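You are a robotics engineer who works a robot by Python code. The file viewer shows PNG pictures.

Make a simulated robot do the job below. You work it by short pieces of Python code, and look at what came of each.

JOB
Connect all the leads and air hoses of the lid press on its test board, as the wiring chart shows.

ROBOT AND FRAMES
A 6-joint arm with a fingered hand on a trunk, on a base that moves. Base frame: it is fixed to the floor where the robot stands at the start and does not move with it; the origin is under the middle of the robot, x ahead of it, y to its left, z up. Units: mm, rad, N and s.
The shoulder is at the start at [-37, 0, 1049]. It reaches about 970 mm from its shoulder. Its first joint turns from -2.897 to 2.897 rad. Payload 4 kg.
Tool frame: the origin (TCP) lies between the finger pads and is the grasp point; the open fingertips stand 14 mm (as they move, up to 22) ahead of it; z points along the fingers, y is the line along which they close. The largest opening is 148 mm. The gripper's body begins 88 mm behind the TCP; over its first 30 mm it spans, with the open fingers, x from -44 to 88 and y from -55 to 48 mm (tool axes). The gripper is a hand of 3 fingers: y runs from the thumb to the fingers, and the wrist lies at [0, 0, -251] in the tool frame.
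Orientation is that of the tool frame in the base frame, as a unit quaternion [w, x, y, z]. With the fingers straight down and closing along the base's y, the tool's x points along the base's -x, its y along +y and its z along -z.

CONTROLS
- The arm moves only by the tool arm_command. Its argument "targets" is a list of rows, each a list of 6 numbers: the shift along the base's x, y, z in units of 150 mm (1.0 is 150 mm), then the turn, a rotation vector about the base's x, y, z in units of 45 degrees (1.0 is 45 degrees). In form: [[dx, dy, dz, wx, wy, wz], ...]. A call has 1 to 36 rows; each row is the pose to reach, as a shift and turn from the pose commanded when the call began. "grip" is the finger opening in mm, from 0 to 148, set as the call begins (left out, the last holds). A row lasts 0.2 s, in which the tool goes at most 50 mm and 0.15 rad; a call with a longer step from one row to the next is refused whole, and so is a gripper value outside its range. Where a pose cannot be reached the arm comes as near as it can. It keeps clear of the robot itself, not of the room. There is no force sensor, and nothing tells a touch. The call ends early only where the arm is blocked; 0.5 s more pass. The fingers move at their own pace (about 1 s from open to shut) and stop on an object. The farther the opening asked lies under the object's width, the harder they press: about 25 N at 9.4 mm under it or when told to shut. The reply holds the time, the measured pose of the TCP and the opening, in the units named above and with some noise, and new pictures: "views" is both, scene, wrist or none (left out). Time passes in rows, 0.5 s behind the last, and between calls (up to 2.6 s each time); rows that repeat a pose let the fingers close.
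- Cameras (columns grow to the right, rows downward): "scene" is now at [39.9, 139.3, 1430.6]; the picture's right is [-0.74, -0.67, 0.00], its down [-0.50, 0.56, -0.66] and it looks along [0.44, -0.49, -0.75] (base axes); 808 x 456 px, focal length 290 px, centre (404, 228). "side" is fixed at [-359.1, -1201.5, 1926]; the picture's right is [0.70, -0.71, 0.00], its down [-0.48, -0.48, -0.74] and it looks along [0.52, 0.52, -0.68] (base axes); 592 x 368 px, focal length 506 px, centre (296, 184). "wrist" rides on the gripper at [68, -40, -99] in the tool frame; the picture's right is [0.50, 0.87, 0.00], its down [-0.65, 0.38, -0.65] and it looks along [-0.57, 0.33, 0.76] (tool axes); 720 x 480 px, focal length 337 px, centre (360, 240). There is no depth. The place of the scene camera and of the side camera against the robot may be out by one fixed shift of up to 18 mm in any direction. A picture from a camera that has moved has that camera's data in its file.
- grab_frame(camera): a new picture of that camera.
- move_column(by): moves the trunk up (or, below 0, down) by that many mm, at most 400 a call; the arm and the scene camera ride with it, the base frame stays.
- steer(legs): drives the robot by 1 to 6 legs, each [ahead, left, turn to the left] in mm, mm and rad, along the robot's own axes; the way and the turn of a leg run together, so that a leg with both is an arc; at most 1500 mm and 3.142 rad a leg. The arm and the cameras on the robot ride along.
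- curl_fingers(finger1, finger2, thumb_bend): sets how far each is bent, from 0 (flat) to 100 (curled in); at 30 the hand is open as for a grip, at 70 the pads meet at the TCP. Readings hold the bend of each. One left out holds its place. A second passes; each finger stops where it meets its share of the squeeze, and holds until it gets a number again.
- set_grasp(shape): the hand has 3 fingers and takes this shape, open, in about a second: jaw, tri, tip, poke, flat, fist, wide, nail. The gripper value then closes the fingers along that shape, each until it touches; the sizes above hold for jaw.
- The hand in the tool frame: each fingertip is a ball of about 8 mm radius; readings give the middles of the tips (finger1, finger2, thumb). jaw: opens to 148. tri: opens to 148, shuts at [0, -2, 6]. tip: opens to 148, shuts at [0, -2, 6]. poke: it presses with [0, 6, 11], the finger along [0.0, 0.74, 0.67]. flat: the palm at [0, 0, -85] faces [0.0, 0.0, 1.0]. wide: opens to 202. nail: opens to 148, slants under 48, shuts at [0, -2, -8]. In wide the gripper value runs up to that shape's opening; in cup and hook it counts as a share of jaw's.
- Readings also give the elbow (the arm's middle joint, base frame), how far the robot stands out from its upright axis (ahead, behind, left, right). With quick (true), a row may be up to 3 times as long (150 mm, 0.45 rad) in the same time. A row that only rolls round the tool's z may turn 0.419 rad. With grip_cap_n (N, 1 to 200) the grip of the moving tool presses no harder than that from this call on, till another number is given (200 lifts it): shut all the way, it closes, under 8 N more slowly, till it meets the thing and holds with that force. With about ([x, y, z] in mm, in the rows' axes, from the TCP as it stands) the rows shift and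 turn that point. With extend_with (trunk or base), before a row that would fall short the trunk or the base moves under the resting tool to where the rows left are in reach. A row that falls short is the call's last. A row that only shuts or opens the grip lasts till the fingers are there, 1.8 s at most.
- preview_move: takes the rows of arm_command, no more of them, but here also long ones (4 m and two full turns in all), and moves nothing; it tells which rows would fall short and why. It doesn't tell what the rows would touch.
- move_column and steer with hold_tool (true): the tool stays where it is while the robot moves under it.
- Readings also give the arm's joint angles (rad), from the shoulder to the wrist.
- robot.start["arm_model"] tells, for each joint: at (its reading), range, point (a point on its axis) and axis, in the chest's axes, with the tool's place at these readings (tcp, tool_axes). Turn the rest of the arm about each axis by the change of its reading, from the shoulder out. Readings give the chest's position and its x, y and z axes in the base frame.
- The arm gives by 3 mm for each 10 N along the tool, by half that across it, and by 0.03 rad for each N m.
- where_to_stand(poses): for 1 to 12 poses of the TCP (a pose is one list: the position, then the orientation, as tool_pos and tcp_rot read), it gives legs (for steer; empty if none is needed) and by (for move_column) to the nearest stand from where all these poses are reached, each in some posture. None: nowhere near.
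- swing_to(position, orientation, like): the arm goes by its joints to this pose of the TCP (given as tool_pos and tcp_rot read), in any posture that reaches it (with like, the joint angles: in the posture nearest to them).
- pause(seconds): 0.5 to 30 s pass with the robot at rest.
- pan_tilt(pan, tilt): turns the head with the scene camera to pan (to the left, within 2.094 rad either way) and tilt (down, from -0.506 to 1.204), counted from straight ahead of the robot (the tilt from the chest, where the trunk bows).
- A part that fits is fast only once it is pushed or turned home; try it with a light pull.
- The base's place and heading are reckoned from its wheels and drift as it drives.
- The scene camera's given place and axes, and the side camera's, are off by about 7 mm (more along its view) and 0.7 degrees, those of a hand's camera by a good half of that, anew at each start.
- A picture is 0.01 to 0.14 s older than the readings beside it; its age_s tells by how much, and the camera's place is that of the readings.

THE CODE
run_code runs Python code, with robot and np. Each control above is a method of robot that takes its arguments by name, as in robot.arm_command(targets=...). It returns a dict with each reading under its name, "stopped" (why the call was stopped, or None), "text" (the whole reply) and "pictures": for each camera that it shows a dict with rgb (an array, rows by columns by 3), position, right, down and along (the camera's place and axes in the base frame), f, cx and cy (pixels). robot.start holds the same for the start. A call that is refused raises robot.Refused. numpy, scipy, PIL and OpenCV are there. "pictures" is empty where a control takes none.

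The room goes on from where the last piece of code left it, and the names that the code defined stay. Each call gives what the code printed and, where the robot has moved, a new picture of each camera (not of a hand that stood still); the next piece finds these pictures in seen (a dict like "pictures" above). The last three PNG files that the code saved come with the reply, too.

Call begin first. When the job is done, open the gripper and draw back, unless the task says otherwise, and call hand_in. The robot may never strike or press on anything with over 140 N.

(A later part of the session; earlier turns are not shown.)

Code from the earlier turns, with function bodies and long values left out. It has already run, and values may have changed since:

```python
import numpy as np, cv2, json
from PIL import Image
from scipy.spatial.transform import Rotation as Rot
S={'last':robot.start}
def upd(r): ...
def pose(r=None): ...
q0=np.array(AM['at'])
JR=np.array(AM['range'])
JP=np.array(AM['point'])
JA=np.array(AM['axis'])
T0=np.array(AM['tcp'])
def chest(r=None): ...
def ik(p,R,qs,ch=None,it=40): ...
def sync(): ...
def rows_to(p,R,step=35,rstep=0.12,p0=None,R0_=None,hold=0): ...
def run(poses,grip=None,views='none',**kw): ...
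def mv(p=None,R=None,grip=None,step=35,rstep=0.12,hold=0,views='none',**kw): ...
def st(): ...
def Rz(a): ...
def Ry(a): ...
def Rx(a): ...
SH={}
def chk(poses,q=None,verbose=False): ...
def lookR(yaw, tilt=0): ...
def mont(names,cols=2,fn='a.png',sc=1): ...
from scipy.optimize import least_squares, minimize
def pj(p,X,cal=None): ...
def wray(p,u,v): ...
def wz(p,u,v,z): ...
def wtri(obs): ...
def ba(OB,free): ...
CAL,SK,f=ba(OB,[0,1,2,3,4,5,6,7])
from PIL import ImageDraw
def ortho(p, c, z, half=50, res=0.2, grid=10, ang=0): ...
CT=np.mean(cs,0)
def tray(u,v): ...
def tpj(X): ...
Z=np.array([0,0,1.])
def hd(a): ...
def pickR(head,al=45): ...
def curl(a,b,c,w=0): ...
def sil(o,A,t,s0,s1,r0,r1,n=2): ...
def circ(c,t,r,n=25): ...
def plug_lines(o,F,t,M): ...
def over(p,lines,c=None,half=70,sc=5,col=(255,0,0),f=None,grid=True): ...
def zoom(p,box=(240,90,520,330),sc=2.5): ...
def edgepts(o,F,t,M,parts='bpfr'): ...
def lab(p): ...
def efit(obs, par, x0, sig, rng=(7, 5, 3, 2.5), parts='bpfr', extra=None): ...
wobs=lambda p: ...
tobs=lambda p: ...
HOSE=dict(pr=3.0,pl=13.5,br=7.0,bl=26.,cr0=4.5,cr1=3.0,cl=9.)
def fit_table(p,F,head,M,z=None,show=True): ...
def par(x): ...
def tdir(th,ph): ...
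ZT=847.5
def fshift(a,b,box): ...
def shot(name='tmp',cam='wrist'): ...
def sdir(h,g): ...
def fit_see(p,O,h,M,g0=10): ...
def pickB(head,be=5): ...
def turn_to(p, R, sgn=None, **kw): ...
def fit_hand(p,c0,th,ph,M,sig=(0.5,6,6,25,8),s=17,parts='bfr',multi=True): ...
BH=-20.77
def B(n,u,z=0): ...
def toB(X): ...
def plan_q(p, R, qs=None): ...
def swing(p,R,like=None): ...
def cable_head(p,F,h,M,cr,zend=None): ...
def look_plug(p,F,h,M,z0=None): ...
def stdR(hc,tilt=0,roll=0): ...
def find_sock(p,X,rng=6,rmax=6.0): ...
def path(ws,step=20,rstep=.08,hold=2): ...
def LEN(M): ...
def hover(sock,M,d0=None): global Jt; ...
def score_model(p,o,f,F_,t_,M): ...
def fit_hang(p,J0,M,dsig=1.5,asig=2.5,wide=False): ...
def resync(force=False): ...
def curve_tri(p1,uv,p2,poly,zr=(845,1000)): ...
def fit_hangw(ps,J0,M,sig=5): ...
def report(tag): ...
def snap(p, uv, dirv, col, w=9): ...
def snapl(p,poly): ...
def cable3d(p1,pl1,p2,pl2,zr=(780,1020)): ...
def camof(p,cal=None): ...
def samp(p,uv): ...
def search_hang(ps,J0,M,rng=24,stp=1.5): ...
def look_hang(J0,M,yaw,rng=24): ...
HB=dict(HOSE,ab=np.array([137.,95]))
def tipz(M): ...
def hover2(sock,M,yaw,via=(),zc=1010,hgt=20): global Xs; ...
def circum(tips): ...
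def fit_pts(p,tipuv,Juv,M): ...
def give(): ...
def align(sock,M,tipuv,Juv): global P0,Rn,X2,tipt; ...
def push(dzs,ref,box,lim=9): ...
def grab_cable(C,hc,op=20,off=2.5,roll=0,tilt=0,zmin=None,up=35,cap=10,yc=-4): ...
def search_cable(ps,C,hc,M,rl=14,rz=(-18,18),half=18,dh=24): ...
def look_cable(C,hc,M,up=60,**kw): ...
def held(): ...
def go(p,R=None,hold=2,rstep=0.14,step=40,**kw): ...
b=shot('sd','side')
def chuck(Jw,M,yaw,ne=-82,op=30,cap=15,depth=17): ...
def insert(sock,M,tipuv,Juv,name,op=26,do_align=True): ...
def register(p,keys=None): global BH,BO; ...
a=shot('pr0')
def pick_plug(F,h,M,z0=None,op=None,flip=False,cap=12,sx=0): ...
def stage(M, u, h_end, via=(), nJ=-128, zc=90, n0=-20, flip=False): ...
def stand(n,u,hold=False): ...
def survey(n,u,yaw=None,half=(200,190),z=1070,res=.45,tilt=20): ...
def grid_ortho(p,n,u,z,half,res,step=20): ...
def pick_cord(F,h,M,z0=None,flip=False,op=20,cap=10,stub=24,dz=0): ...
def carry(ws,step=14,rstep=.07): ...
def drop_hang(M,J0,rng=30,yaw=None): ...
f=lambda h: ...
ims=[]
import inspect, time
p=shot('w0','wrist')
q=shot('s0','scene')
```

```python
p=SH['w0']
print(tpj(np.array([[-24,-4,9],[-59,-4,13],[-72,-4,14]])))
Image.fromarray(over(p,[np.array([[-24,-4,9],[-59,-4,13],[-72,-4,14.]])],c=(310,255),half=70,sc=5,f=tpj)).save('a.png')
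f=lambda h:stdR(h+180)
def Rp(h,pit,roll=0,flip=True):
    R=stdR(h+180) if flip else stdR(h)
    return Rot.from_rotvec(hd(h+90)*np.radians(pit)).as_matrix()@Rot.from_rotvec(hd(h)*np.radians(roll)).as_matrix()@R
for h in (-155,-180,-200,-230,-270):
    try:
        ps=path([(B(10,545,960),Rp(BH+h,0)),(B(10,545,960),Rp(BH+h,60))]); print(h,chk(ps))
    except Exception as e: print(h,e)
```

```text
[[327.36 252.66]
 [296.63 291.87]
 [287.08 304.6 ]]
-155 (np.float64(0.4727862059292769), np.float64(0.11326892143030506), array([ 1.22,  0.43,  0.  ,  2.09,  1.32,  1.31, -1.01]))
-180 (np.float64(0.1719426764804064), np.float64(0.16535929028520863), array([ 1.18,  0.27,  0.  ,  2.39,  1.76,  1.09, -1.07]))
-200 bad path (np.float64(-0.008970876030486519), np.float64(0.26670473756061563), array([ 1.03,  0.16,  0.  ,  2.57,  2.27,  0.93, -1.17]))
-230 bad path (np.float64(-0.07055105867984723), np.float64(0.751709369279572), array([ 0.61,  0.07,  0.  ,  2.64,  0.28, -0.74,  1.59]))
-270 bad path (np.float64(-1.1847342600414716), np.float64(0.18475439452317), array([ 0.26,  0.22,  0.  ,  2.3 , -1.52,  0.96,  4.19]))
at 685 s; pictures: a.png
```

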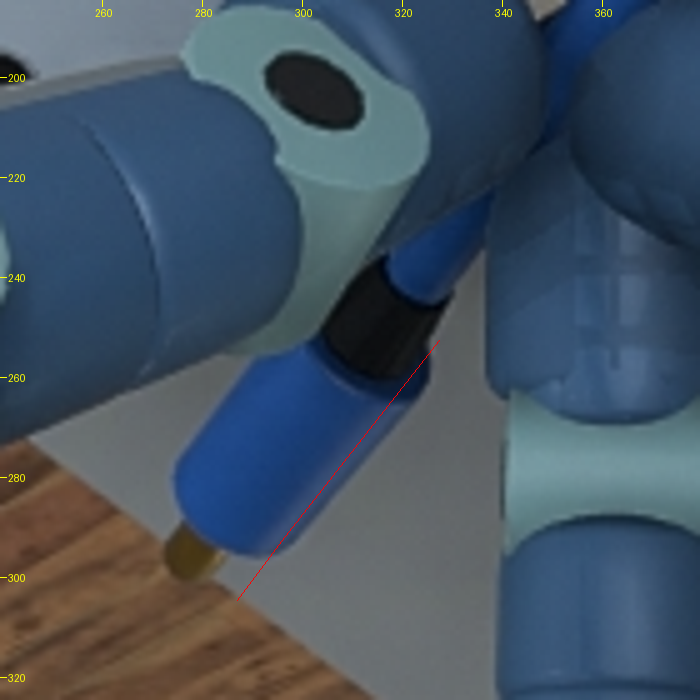

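```python
def fit_stub(p,tipuv,Juv,M,sg=-1):
    L=M['bl']+M['cl']
    def par(x):
        t_=np.array([sg*np.cos(np.radians(x[3]))*np.cos(np.radians(x[4])),np.sin(np.radians(x[3]))*np.cos(np.radians(x[4])),np.sin(np.radians(x[4]))]);return x[:3]+t_*L,t_,M
    def res(x):
        F_,t_,_=par(x); return np.r_[(tpj(F_+t_*(M['pl']-M['pr']))-tipuv),(tpj(x[:3])-Juv),(x[:3]-[sg*24,-4,12])/[6,6,4],x[3:]/40]
    x=least_squares(res,[sg*24,-4,12,0,0]).x
    x,e=efit([(p,CT,tpj)],par,x,[4,4,4,10,10],rng=(4,3,2.5))
    F_,t_,_=par(x); print('stub',x,'e %.2f'%e,'tip',F_+t_*M['pl'])
    return x[:3],t_,over(p,plug_lines(CT,F_,t_,M),f=tpj,half=70,sc=4)
Jt,tt,im=fit_stub(SH['w0'],(278,295),(322,238),HB)
carry([(B(40,500,965),Rp(BH-155,0)),(B(10,535,965),Rp(BH-155,0)),(B(10,535,965),Rp(BH-155,60))])
p=shot('w1'); q=shot('s1','scene'); st()
mont([im,zoom(p,(240,200,380,340),4)],2); Image.fromarray(zoom(q,(480,150,720,370),3)).save('b.png')
```

```text
stub [-22.69  -7.49  13.07  -3.67   2.81] e 0.20 tip [-71.03 -10.6   15.44]
tip radii [ 5.22  4.58 14.3 ]
tip radii [ 5.22  4.58 14.3 ]
tip radii [ 5.91  4.58 14.3 ]
t 690.8 pos [ 195.6 -626.6  964.2] err [-0.77  0.68 -0.8 ] rerr [ 0.22 -0.31  0.16] g 1.3 q [1.216, 0.41, 0.0, 2.121, 1.321, 1.309, -1.014]
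at 691 s; pictures: scene, wrist, side, a.png, b.png
```

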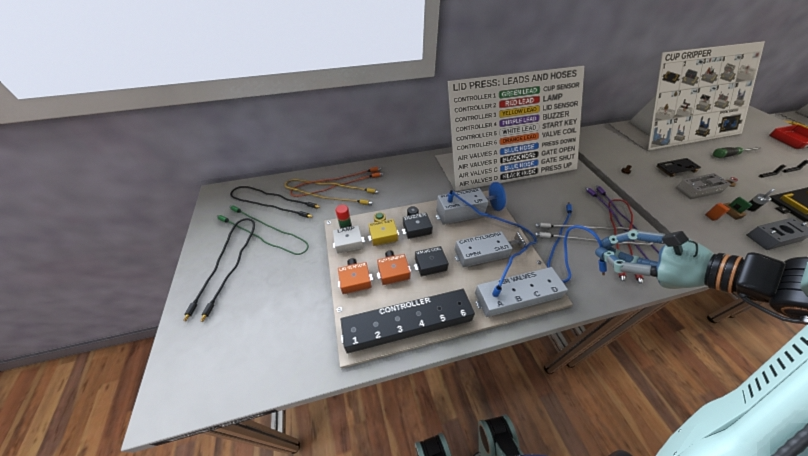

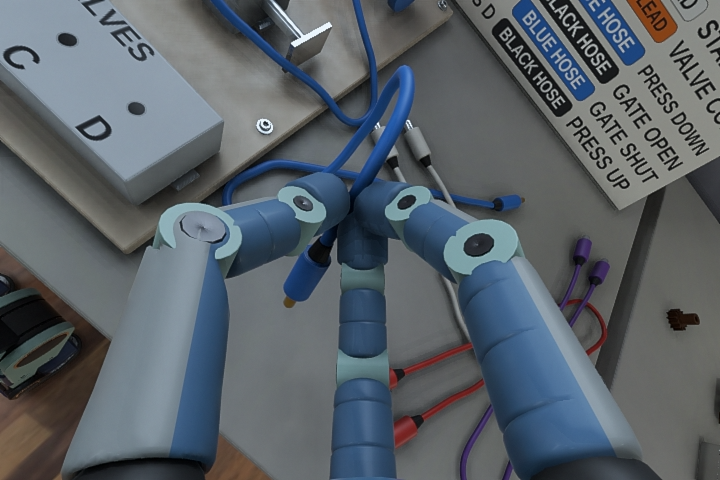

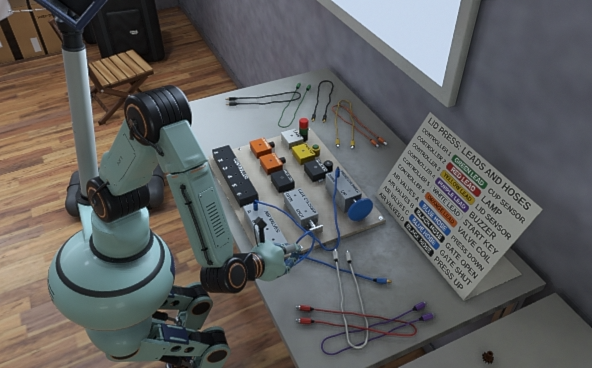

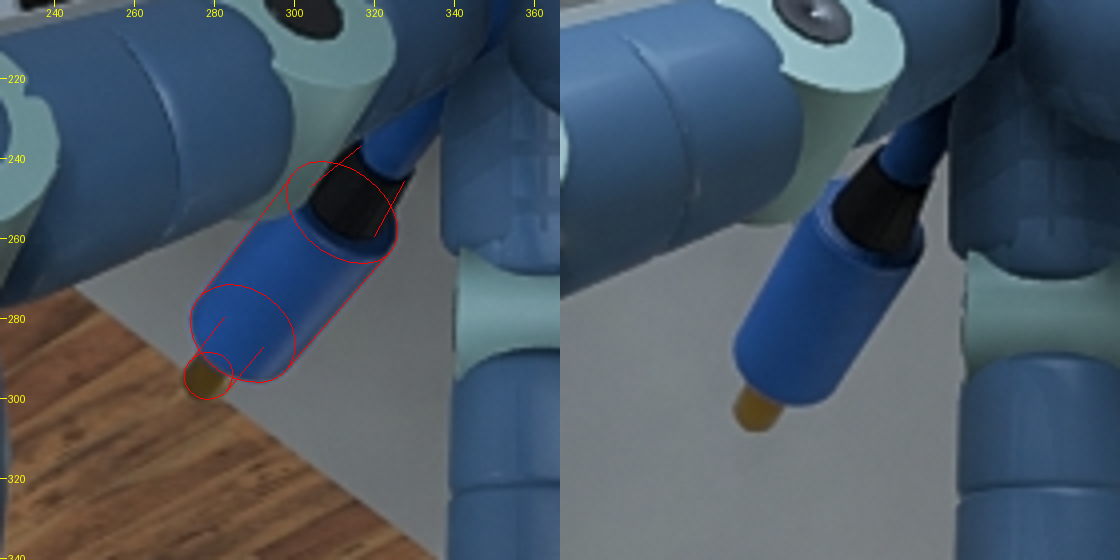

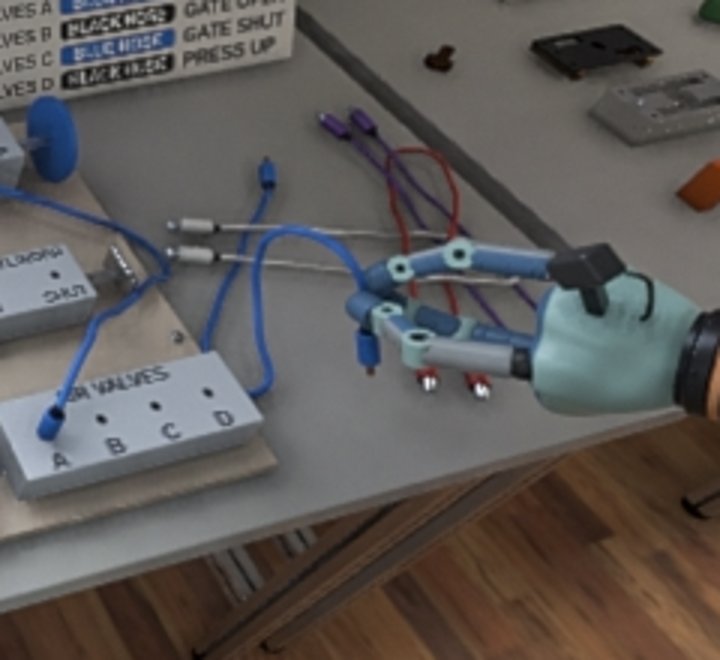

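```python
Jt,tt,im=fit_stub(SH['w1'],(289,302),(325,241),HB)
tw=S['R']@tt; print('plug dir',tw,'down angle',np.degrees(np.arcsin(-tw[2])),'head-BH',np.degrees(np.arctan2(tw[1],tw[0]))-BH)
tipw=S['p']+S['R']@(Jt+tt*48.5); print('tip',toB(tipw))
mont([im,zoom(SH['w1'],(440,150,540,250),5.6)],2)
```

```text
stub [-23.55  -5.65  14.3    1.91  -0.46] e 0.06 tip [-72.02  -4.03  13.9 ]
plug dir [-0.5  -0.07 -0.86] down angle 59.48094188780523 head-BH -151.23035970621814
tip [-13.43 541.48 895.68]
at 691 s; pictures: a.png
```

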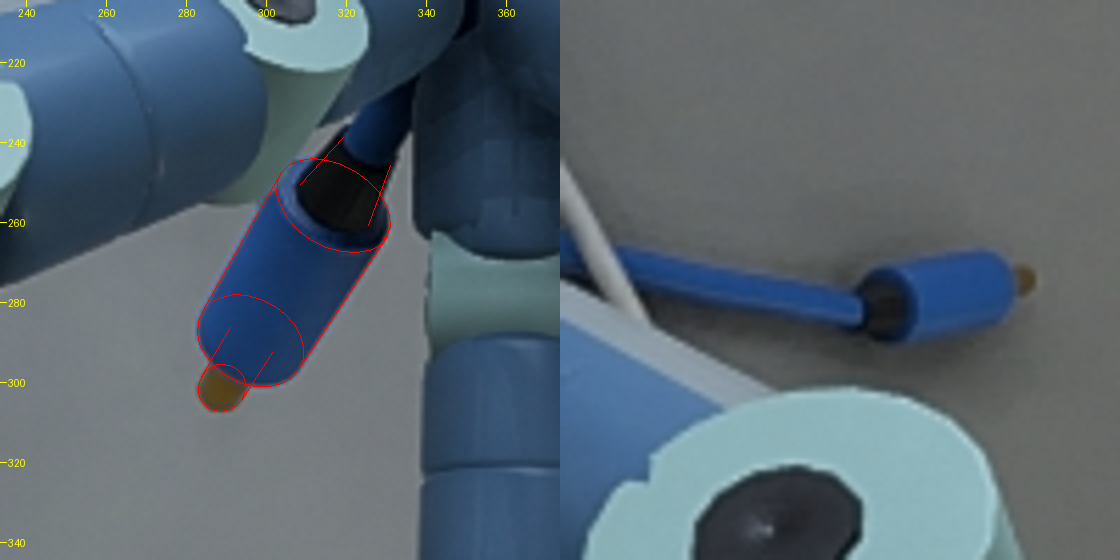

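```python
h_=BH-151.2; p0=S['p'].copy(); R0=S['R'].copy()
base=p0+Z*(ZT+0.5-tipw[2]-0.4)
mv(base+Z*6,step=8,hold=1); mv(base-Z*1.0,step=2,hold=2)
ims=[zoom(shot(),(240,180,400,340),2.5)]
for be in (10,20,30,40,50,60,70):
    d=48.5*(sdir(h_,59.5)-sdir(h_,59.5+be))
    mv(base+d-Z*1.5,step=3,hold=1); ims.append(zoom(shot('fold%d'%be),(240,180,400,340),2.5))
mont(ims,4); held()
```

```text
tip radii [ 5.33  4.02 14.3 ]
at 700 s; pictures: scene, wrist, side, a.png
```

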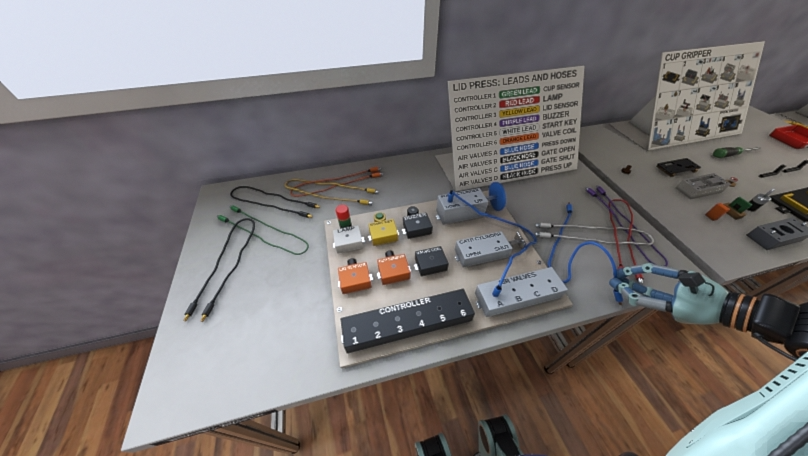

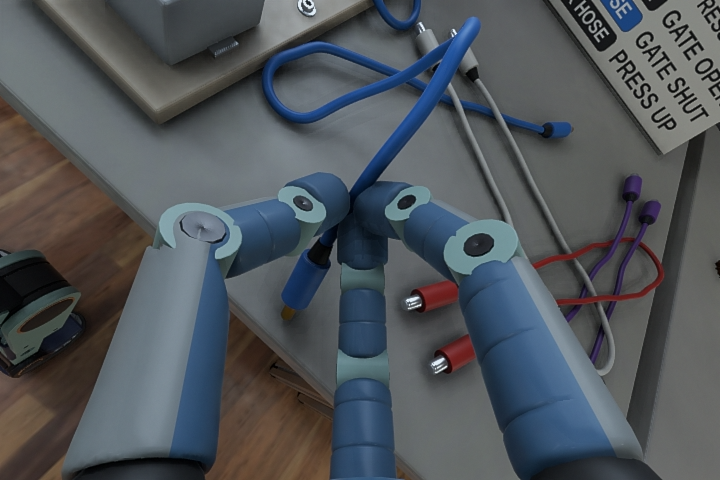

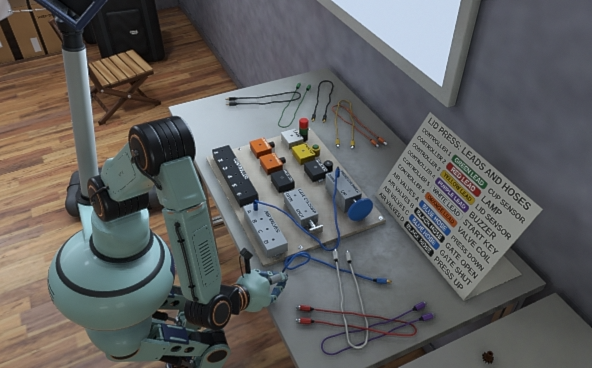

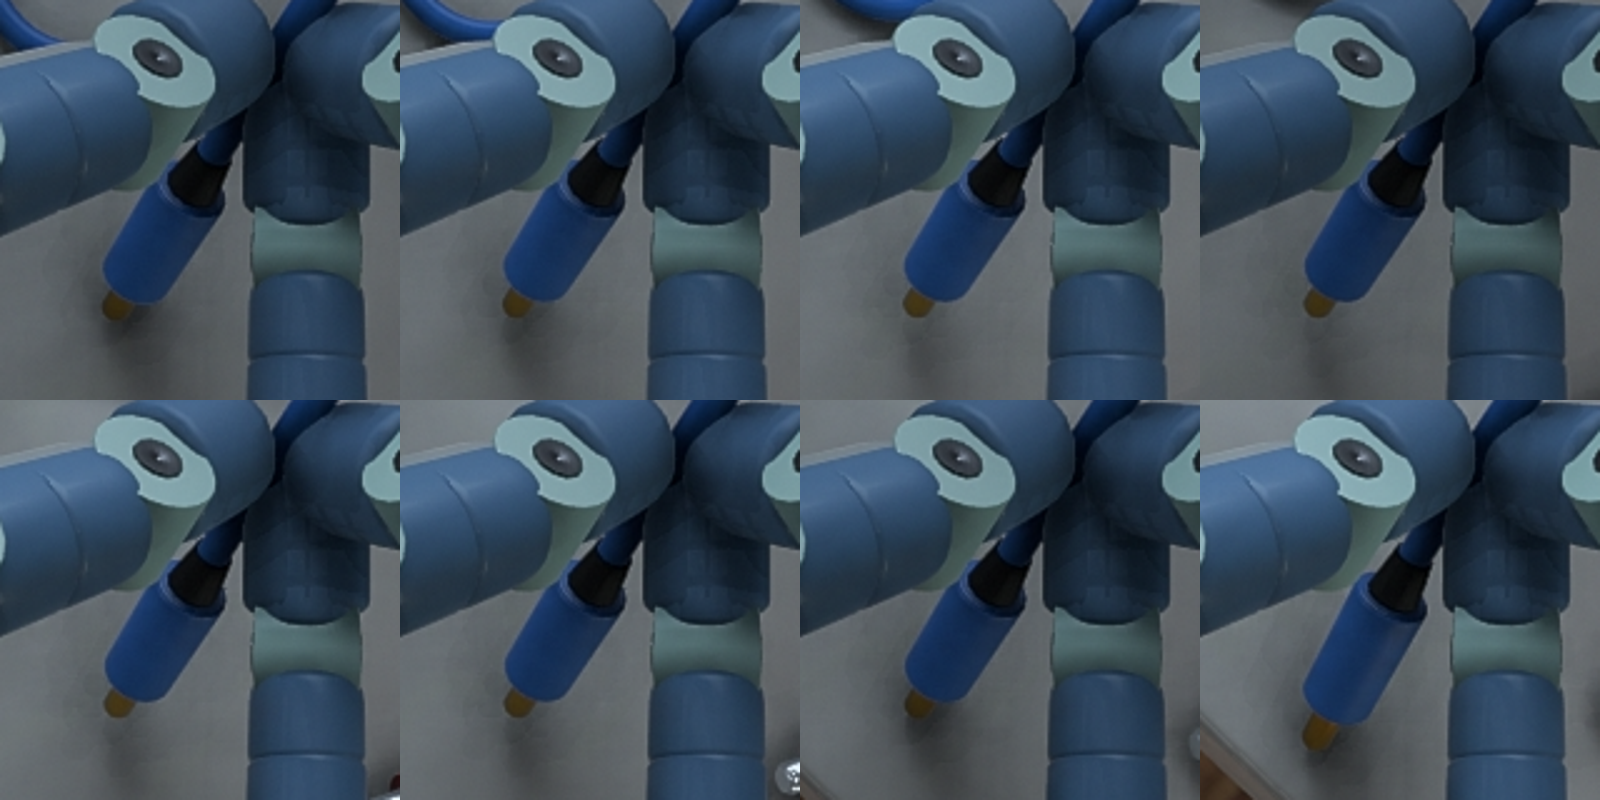

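```python
mv(S['p']+Z*60,step=10,hold=2); held(); p=shot('w2')
Jt,tt,im=fit_stub(p,(289,302),(325,241),HB); mont([im],1)
tipt=Jt+tt*48.5
for h in (-120,-135,-155,-180):
  for pit in (60,75,85):
    R=Rp(BH+h,pit); P=SK['C']+Z*10-R@tipt
    try:
        ps=path([(S['p']+Z*30,S['R']),(P+Z*30,R),(P,R)]); print(h,pit,toB(P),chk(ps))
    except Exception as e: print(h,pit,e)
print(JR)
```

```text
tip radii [ 6.13  5.33 14.3 ]
stub [-23.61  -5.61  14.62   2.52  -0.54] e 0.12 tip [-72.06  -3.48  14.16]
-120 60 bad path (np.float64(-0.2527895495335204), np.float64(2.127342749965756), array([ 0.49, -0.05,  0.  ,  2.17,  0.35,  0.88, -3.25]))
-120 75 bad path (np.float64(-0.6816272181688041), np.float64(2.127342749965756), array([ 0.73,  0.  ,  0.  ,  2.18,  0.67,  1.01, -3.68]))
-120 85 bad path (np.float64(-0.8939156057075657), np.float64(2.127342749965756), array([ 0.86,  0.08,  0.  ,  2.18,  0.81,  1.14, -3.9 ]))
-135 60 bad path (np.float64(-0.1483727499657559), np.float64(2.127342749965756), array([ 0.49, -0.06,  0.  ,  2.18,  0.35,  0.82, -3.  ]))
-135 75 bad path (np.float64(-0.5004216469558616), np.float64(2.127342749965756), array([ 0.73, -0.06,  0.  ,  2.26,  0.74,  0.9 , -3.5 ]))
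-135 85 bad path (np.float64(-0.7783190167435365), np.float64(2.127342749965756), array([ 0.88, -0.  ,  0.  ,  2.3 ,  0.93,  1.02, -3.78]))
-155 60 bad path (np.float64(-0.1483727499657559), np.float64(2.127342749965756), array([ 0.48, -0.08,  0.  ,  2.2 ,  0.32,  0.76, -2.62]))
-155 75 bad path (np.float64(-0.20851144229811558), np.float64(2.127342749965756), array([ 0.7 , -0.14,  0.  ,  2.36,  0.8 ,  0.74, -3.21]))
-155 85 bad path (np.float64(-0.5965445052947769), np.float64(2.127342749965756), array([ 0.86, -0.13,  0.  ,  2.45,  1.09,  0.83, -3.6 ]))
-180 60 bad path (np.float64(-0.1483727499657559), np.float64(2.127342749965756), array([ 0.46, -0.09,  0.  ,  2.22,  0.23,  0.7 , -2.1 ]))
-180 75 bad path (np.float64(-0.1483727499657559), np.float64(2.127342749965756), array([ 0.59, -0.23,  0.  ,  2.45,  0.72,  0.5 , -2.66]))
-180 85 bad path (np.float64(-0.25904457775312917), np.float64(2.127342749965756), array([ 0.71, -0.28,  0.  ,  2.59,  1.26,  0.5 , -3.26]))
[[-2.86  2.86]
 [-1.47  2.06]
 [ 0.    0.  ]
 [ 0.03  2.57]
 [-2.86  2.86]
 [-2.01  2.01]
 [-3.    3.  ]]
at 702 s; pictures: scene, wrist, side, a.png
```

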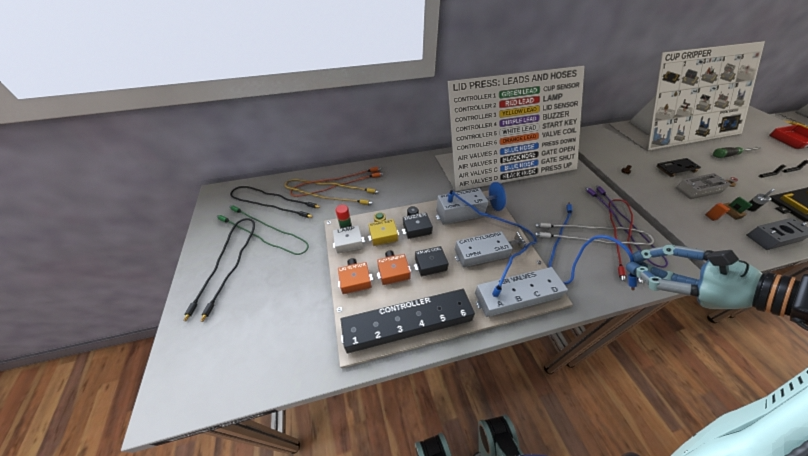

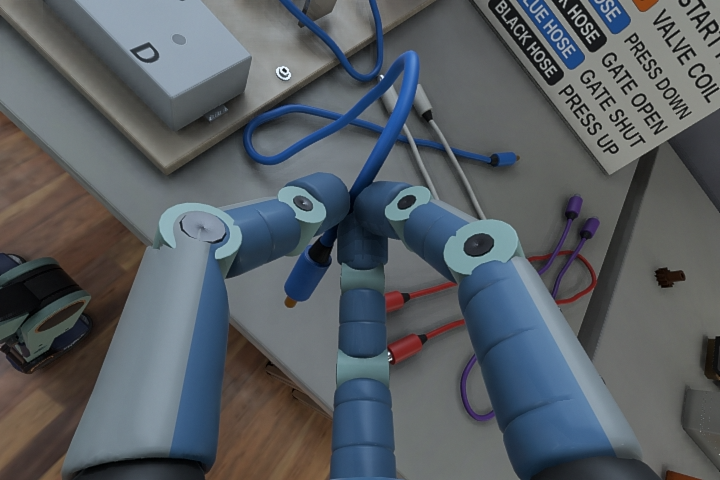

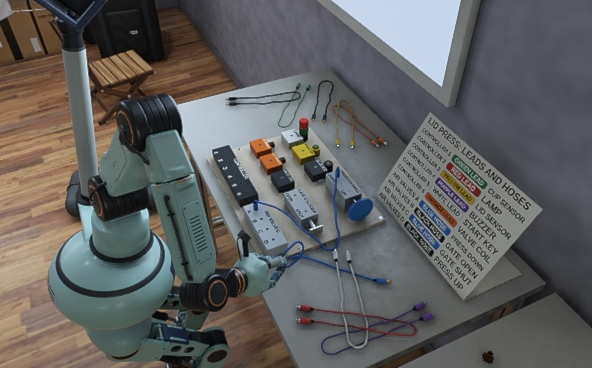

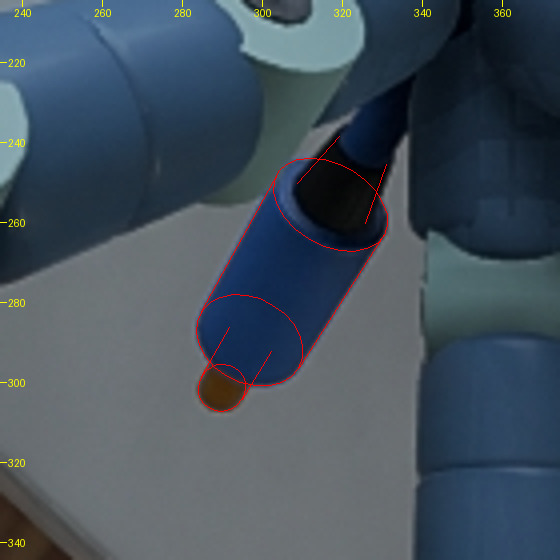

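```python
st()
print([(k,round(v.get('t',0),0) if 't' in v else None) for k,v in SH.items()])
print(SH['w2'].keys())
import os
print(os.listdir('.'))
```

```text
t 701.9 pos [ 142.1 -634.4  971.8] err [0.68 0.47 0.74] rerr [ 0.21 -0.05  0.16] g 1.3 q [1.347, 0.435, 0.0, 2.08, 1.216, 1.384, -1.023]
[('b1', None), ('b2', None), ('b3', None), ('b4', None), ('b5', None), ('b6', None), ('b7', None), ('b8', None), ('b9', None), ('l1', None), ('l2', None), ('l3', None), ('l4', None), ('f50_50', None), ('f65_50', None), ('f65_65', None), ('f65_72', None), ('f45_80', None), ('f45_90', None), ('f45_100', None), ('f65_100', None), ('p0', None), ('p1', None), ('tmp', None), ('g0', None), ('g1', None), ('t60', None), ('t63', None), ('t65', None), ('t67', None), ('t69', None), ('t71', None), ('p2', None), ('t62', None), ('t64', None), ('t66', None), ('t68', None), ('p3', None), ('ref', None), ('s0', None), ('s1', None), ('ss0', None), ('ss1', None), ('ss2', None), ('ss3', None), ('ss4', None), ('ss5', None), ('q0', None), ('q1', None), ('q2', None), ('q3', None), ('v0', None), ('l5', None), ('k0', None), ('d35', None), ('d55', None), ('d85', None), ('d0', None), ('d-20', None), ('d-38', None), ('hv', None), ('i0', None), ('i1', None), ('i2', None), ('i3', None), ('i4', None), ('i5', None), ('r0', None), ('r1', None), ('lay0', None), ('oh0', None), ('oh1', None), ('oh2', None), ('ch0', None), ('ch1', None), ('ch2', None), ('ch3', None), ('ch4', None), ('e0', None), ('e1', None), ('e2', None), ('reg0', None), ('ln0', None), ('n0', None), ('n1', None), ('sc', None), ('sd', None), ('lc0', None), ('lc1', None), ('seat_down', None), ('reg', None), ('pr0', None), ('w0', None), ('w1', None), ('fold10', None), ('fold20', None), ('fold30', None), ('fold40', None), ('fold50', None), ('fold60',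 None), ('fold70', None), ('w2', None)]
dict_keys(['position', 'right', 'down', 'along', 'f', 'cx', 'cy', 'age_s', 'rgb', 'tp', 'tR', 'tips', 'base', 'cp', 'cR', 'lab'])
['now.json', '.link', '.new', 'a.png', '.mark', 'c.png', '.shown', 'printed.txt', 'pics', 'b.png']
at 702 s; pictures: none, as the robot has not moved
```

```python
ks=['g1','p2','p3','ref','ss0','ss5','q0','q1','q2','q3','v0','l5','d35','d55','d85','d0','d-20','d-38','hv','i0','i3','r0','r1','lay0']
ims=[]
for k in ks:
    im=Image.fromarray(zoom(SH[k],(180,40,560,360),1)); ImageDraw.Draw(im).text((5,5),k,fill=(255,255,0)); ims.append(np.array(im))
mont(ims[:12],4,'a.png'); mont(ims[12:],4,'b.png')
```

```text
at 702 s; pictures: a.png, b.png
```

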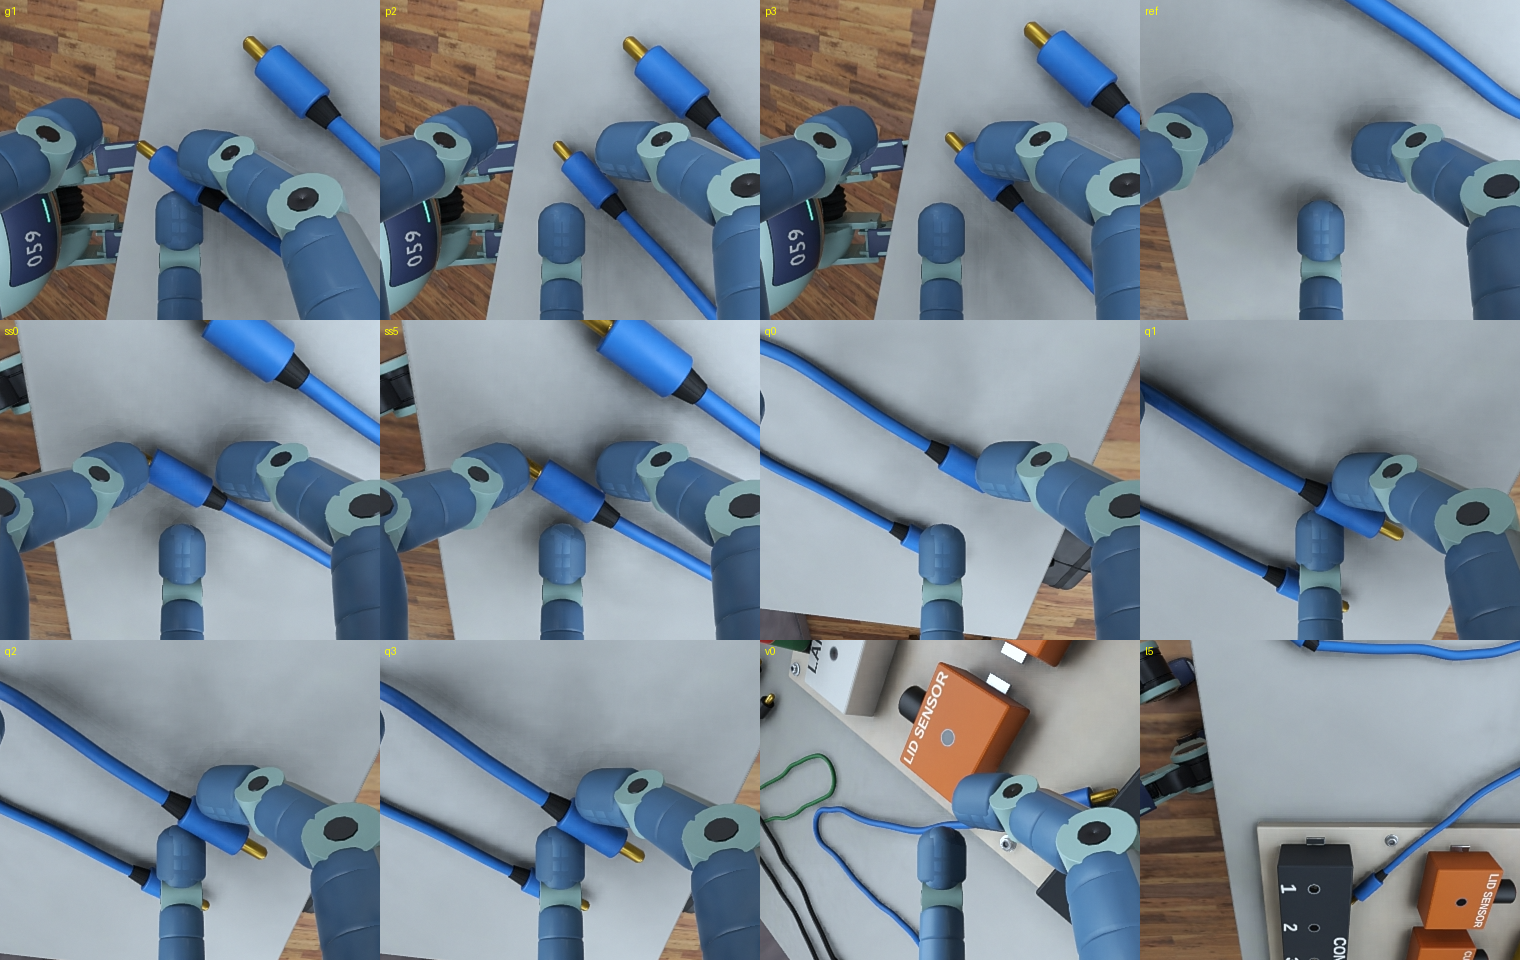

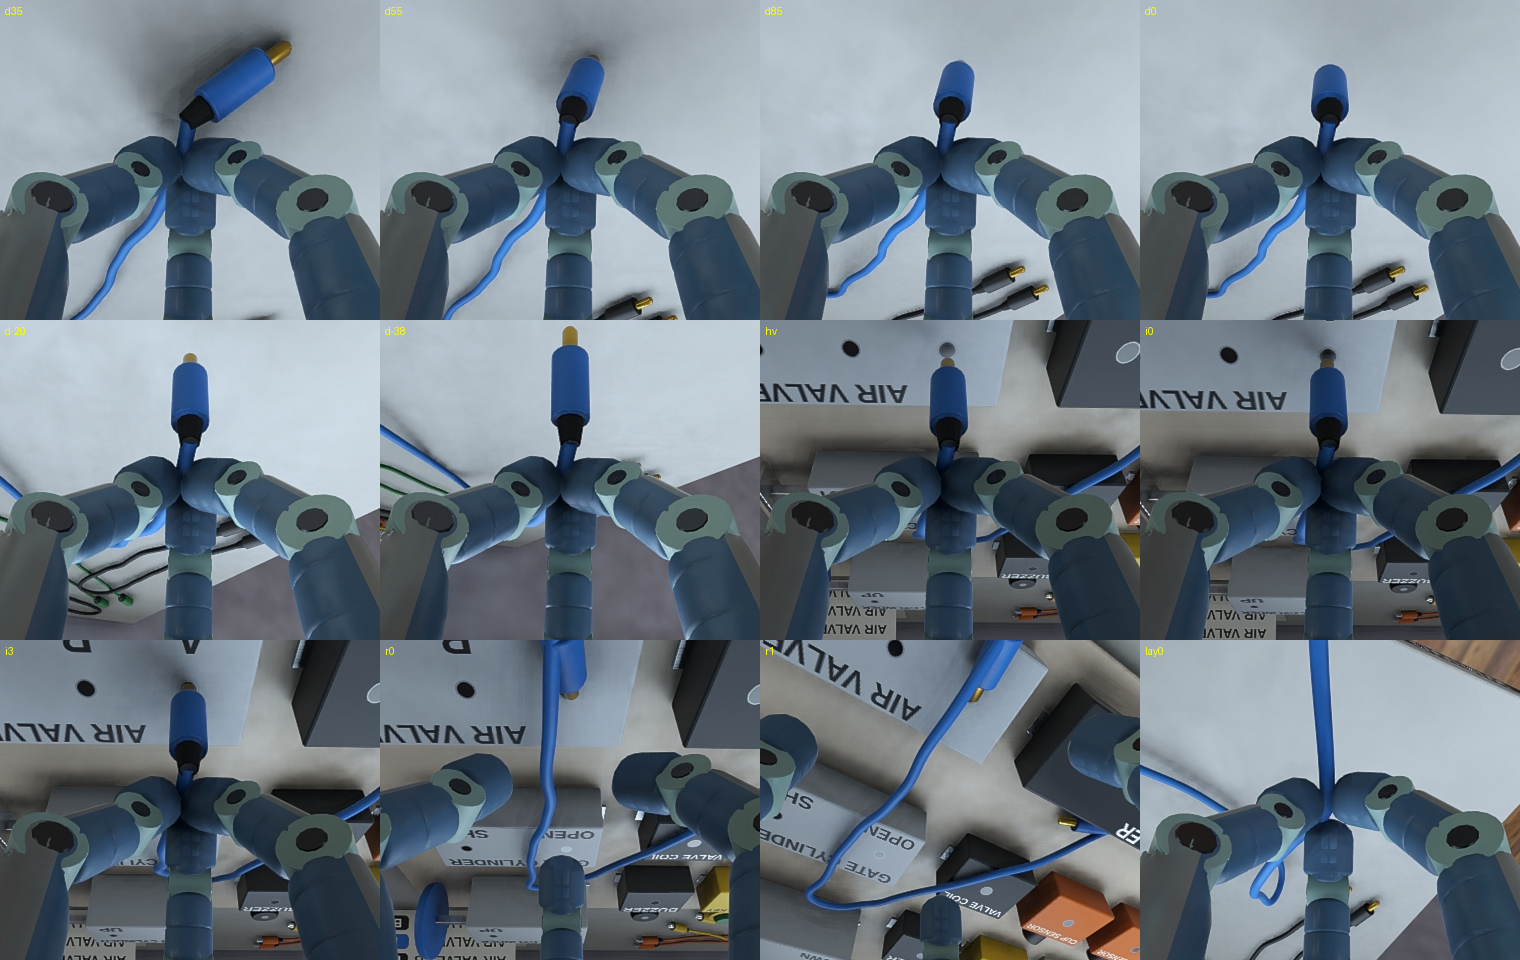

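```python
ims=[grid_ortho(SH[k],205,590,ZT+5,(70,70),.28) for k in ('pr0','w0','w1','w2')]
mont(ims,2)
```

```text
at 702 s; pictures: a.png
```

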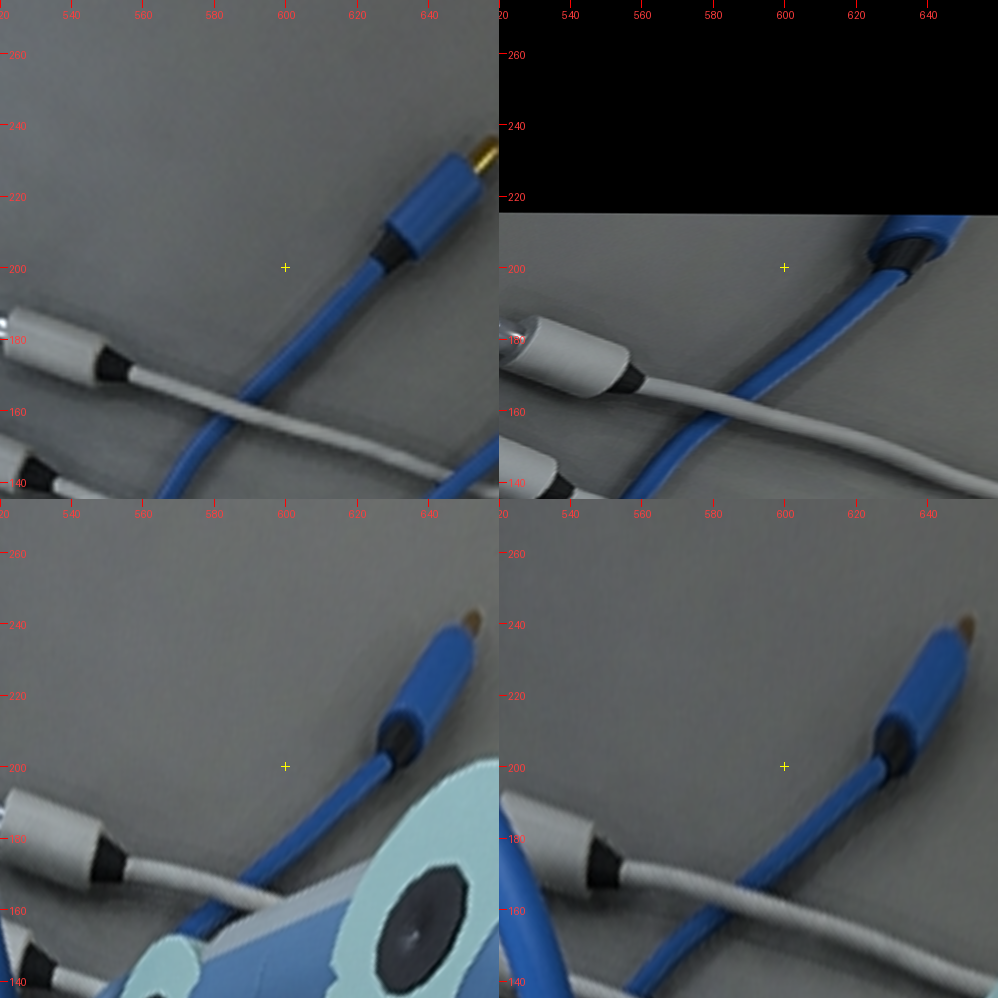

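```python
ks=['oh0','oh1','oh2','ch0','ch1','ch4','e0','e2','ln0','n0','n1','lc0','lc1','seat_down','reg0','reg']
ims=[]
for k in ks:
    im=Image.fromarray(zoom(SH[k],(120,20,600,400),1)); ImageDraw.Draw(im).text((5,5),k,fill=(255,255,0)); ims.append(np.array(im))
mont(ims[:9],3,'a.png'); mont(ims[9:],3,'b.png')
```

```text
at 702 s; pictures: a.png, b.png
```

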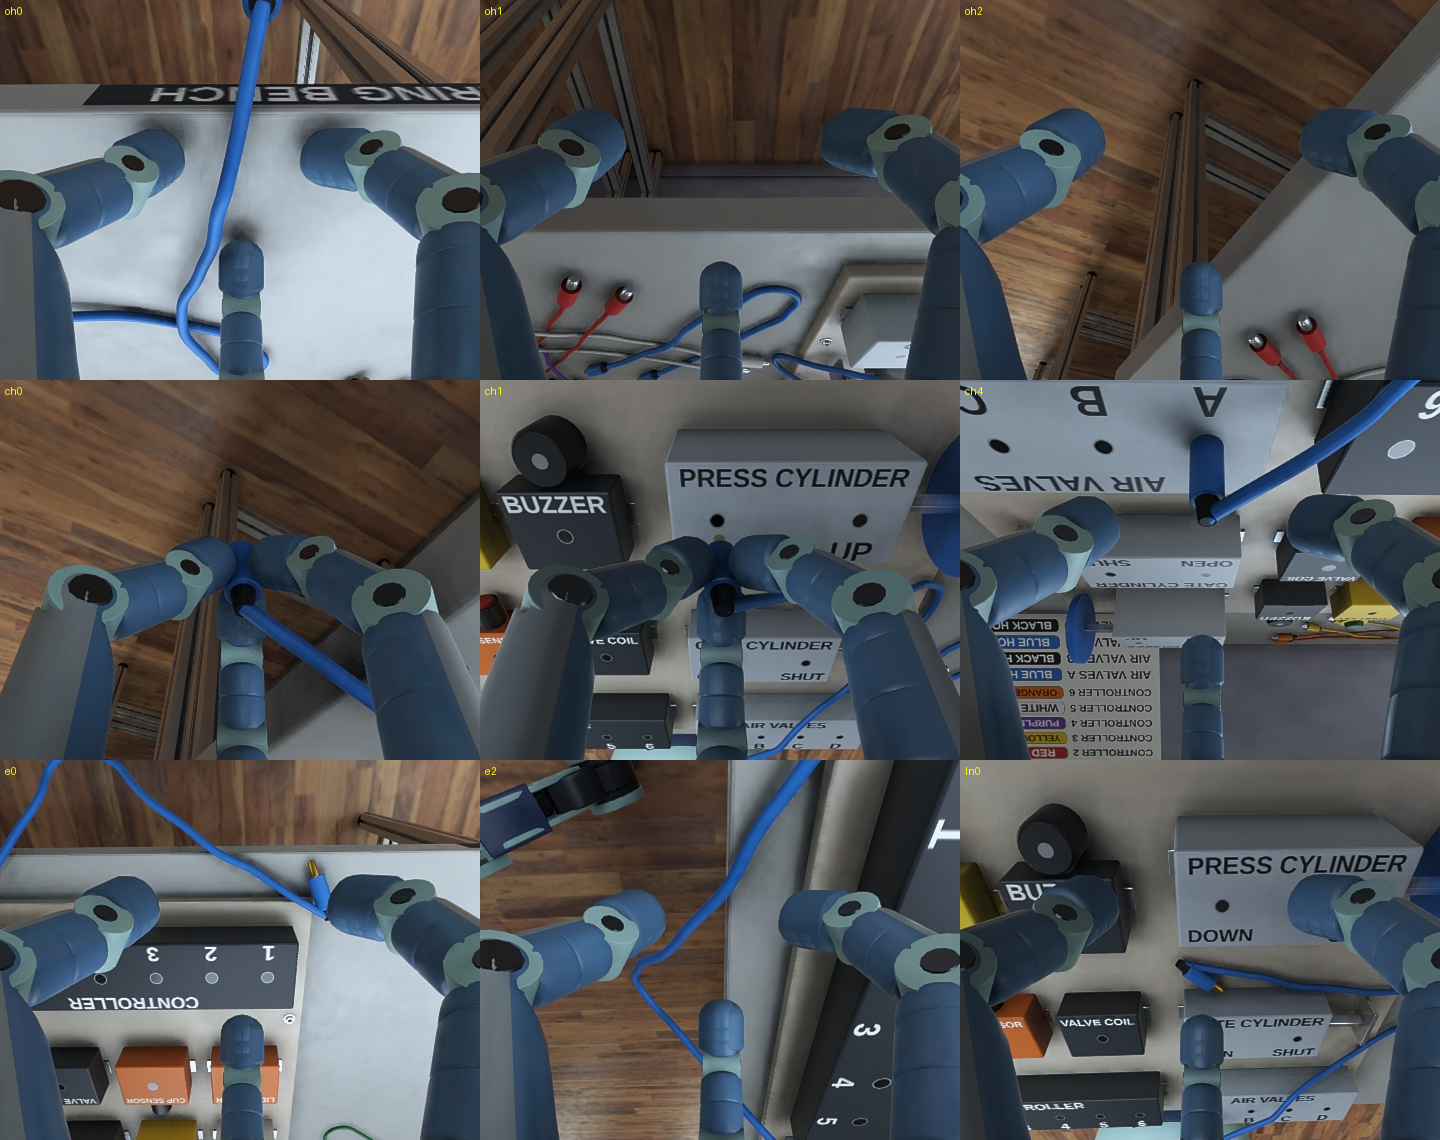

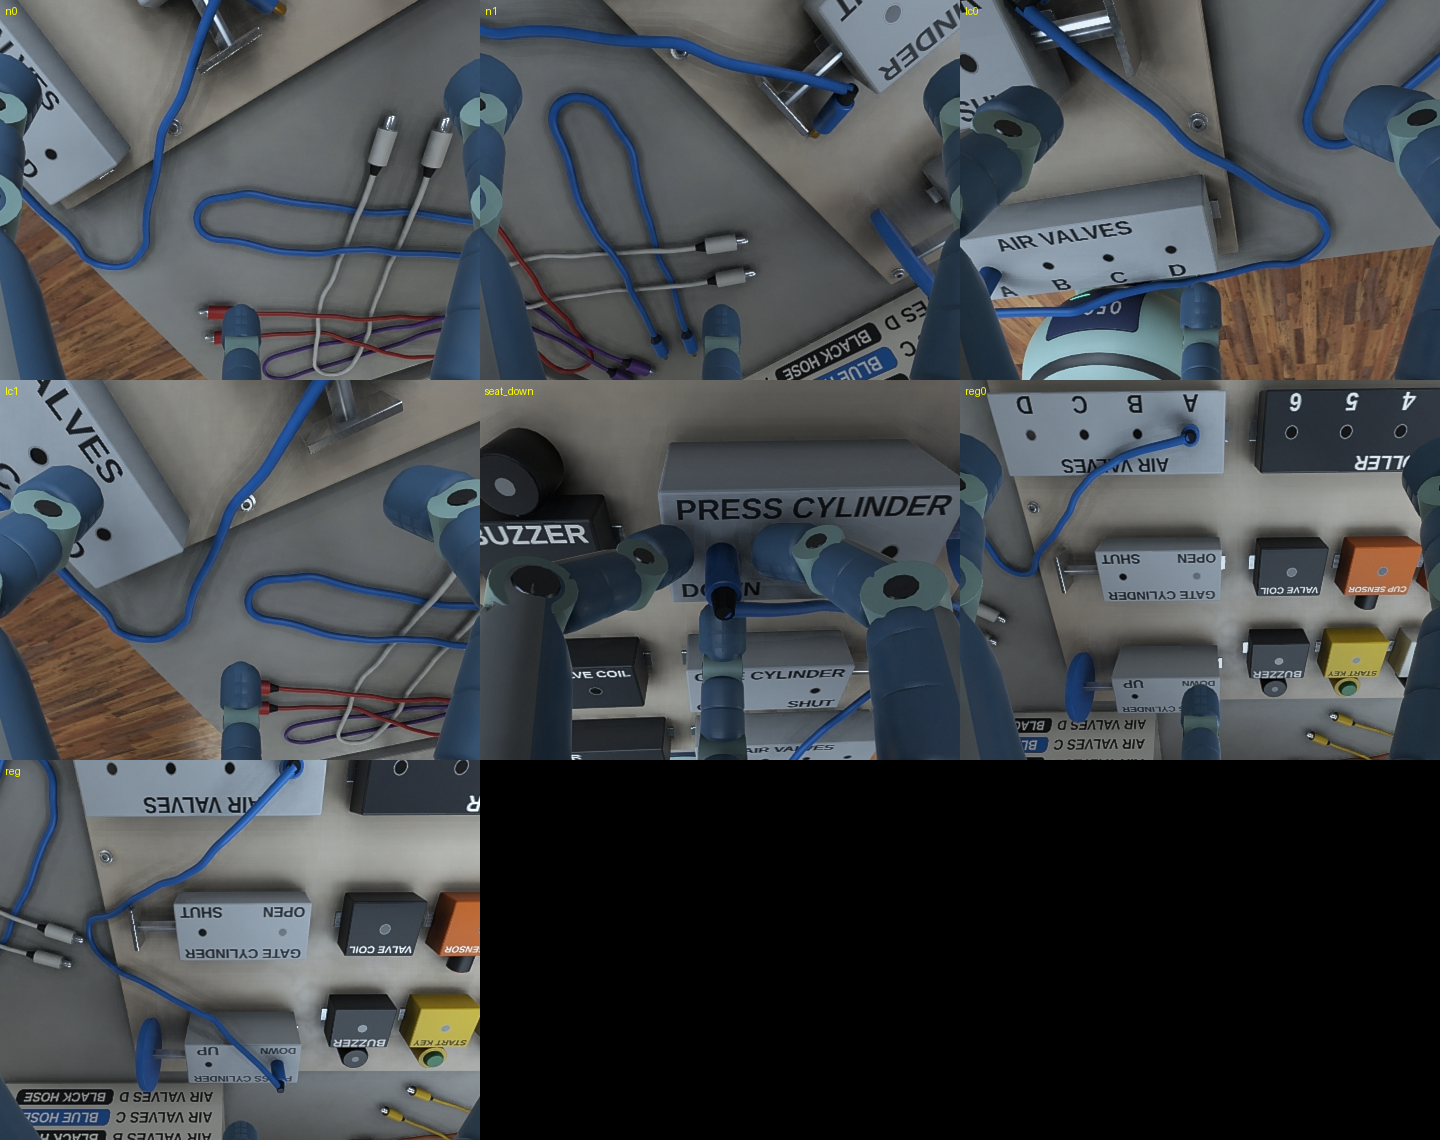

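```python
def sv(box=(430,120,730,400),sc=2):
    return zoom(shot('sc','scene'),box,sc)
def sdv(box=(200,130,480,368),sc=2.353):
    return zoom(shot('sd','side'),box,sc)
carry([(B(10,535,965),Rp(BH-155,30)),(B(10,520,1000),Rp(BH-170,0)),(B(20,490,1100),Rp(BH-190,-10))])
a=sv(); b=sdv()
carry([(B(10,470,1170),Rp(BH-200,-15))]); mv(hold=3)
mont([a,sv()],2,'a.png'); mont([b,sdv()],2,'b.png'); st()
```

```text
Traceback (most recent call last):
  File "code99", line 5, in <module>
    carry([(B(10,535,965),Rp(BH-155,30)),(B(10,520,1000),Rp(BH-170,0)),(B(20,490,1100),Rp(BH-190,-10))])
    ~~~~~^^^^^^^^^^^^^^^^^^^^^^^^^^^^^^^^^^^^^^^^^^^^^^^^^^^^^^^^^^^^^^^^^^^^^^^^^^^^^^^^^^^^^^^^^^^^^^^
  File "code83", line 15, in carry
    run(path([w_],step=step,rstep=rstep,hold=0))
        ~~~~^^^^^^^^^^^^^^^^^^^^^^^^^^^^^^^^^^^
  File "code35", line 21, in path
    if c[0]<0.02 or c[1]>0.45: raise Exception('bad path %s'%(c,))
                               ^^^^^^^^^^^^^^^^^^^^^^^^^^^^^^^^^^^
Exception: bad path (np.float64(-0.049801773174445785), np.float64(2.028771773174446), array([ 0.58,  0.29,  0.  ,  1.75, -0.22,  1.13, -2.41]))
at 702 s; pictures: none, as the robot has not moved
```

```python
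import types,builtins
used={}
def names(co):
    s=set(co.co_names)
    for c in co.co_consts:
        if isinstance(c,types.CodeType): s|=names(c)
    return s
for k,v in list(globals().items()):
    if isinstance(v,types.FunctionType) and v.__globals__ is globals():
        for n_ in names(v.__code__):
            if n_ in globals() and not isinstance(globals()[n_],(types.FunctionType,types.ModuleType,type)): used.setdefault(n_,[]).append(k)
print({k:v[:4] for k,v in used.items()})
```

```text
{'P': ['sc', 'sd', 'wr', 'fn'], 'S': ['upd', 'pose', 'chest', 'sync'], 'R0': ['fk'], 'q0': ['fk'], 'JP': ['fk'], 'JA': ['fk'], 'T0': ['fk'], 'T': ['chest', 'ik', 'rows_to', 'run'], 'IDX': ['ik', 'chk', 'plan_q'], 'robot': ['run', 'curl', '_shot', 'swing'], 'JR': ['chk', 'plan_q'], 'RD': ['lookR', 'stdR'], 'SH': ['mont', 'ba', '_shot', 'align'], 'FCAL': ['camof'], 'SK': ['ba', 'hover', 'hover2', 'register'], 'x': ['ba', 'efit', 'fit_pts', 'fit_stub'], 'RCT': ['tray', 'tpj', 'fit_hang', '_camof2'], 'CAL': ['tray', 'tpj', '_camof', '_camof2'], 'CT': ['tray', 'tpj', 'tobs', 'fit_hand'], 'Z': ['pickR', 'sdir', 'fit_see', 'B'], 'HOSE': ['par'], 'ZT': ['fit_table', 'fit_see', 'look_plug', 'chuck'], 'BH': ['B', 'toB', 'look_hang', 'chuck'], 'BO': ['B', 'toB', 'register'], 'Jt': ['hover'], 'ref2': ['report'], 'ref': ['report'], 'Xs': ['hover2', 'align'], 'RAD': ['circum', 'grab_cable'], 'P0': ['align', 'push', 'insert'], 'tipt': ['align'], 'X2': ['align', 'insert'], 'Rn': ['align'], 'DONE': ['insert', 'register']}
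at 702 s; pictures: none, as the robot has not moved
```

```python
am=robot.start['arm_model']
FK_R0=np.array(am['tool_axes'],float).T; FK_T0=np.array(am['tcp'],float); FK_q0=np.array(q0,float).copy()
print(FK_T0,T0,FK_q0)
def fk(q,all=False):
    R=np.eye(3);t=np.zeros(3);pts=[];axs=[]
    for i in range(7):
        pts.append(R@JP[i]+t);axs.append(R@JA[i])
        if i==2: continue
        Ri=Rot.from_rotvec(JA[i]/np.linalg.norm(JA[i])*(q[i]-FK_q0[i])).as_matrix()
        t=t+R@(JP[i]-Ri@JP[i]);R=R@Ri
    if all: return R@FK_T0+t,R@FK_R0,np.array(pts),np.array(axs)
    return R@FK_T0+t,R@FK_R0
c_,C_=chest(); t_,R_=fk(S['last']['joint angles']); print(c_+C_@t_-pose()[0], np.degrees(Rot.from_matrix(C_@R_@pose()[1].T).as_rotvec()))
```

```text
[ 277.6 -254.7  151.8] [ 277.6 -254.7  151.8] [ 0.9  -0.16  0.    1.77  0.14  1.42 -2.48]
[-0.83 -1.04 -0.46] [-0.12 -0.    0.07]
at 702 s; pictures: none, as the robot has not moved
```

```python
carry([(B(10,535,965),Rp(BH-155,30)),(B(10,520,1000),Rp(BH-170,0)),(B(20,490,1100),Rp(BH-180,0))])
a=sv(); b=sdv()
carry([(B(10,470,1170),Rp(BH-180,0))]); mv(hold=3)
mont([a,sv()],2,'a.png'); mont([b,sdv()],2,'b.png'); st()
```

```text
tip radii [ 5.28  5.33 14.3 ]
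tip radii [ 5.28  5.33 14.9 ]
tip radii [ 4.57  4.94 14.7 ]
tip radii [ 4.57  4.94 14.7 ]
t 711.0 pos [ 220.4 -565.5 1170. ] err [0.81 1.07 0.  ] rerr [ 0.15  0.2  -0.16] g 1.4 q [0.693, -0.054, 0.0, 1.583, 0.115, 1.475, 0.88]
at 712 s; pictures: scene, wrist, side, a.png, b.png
```

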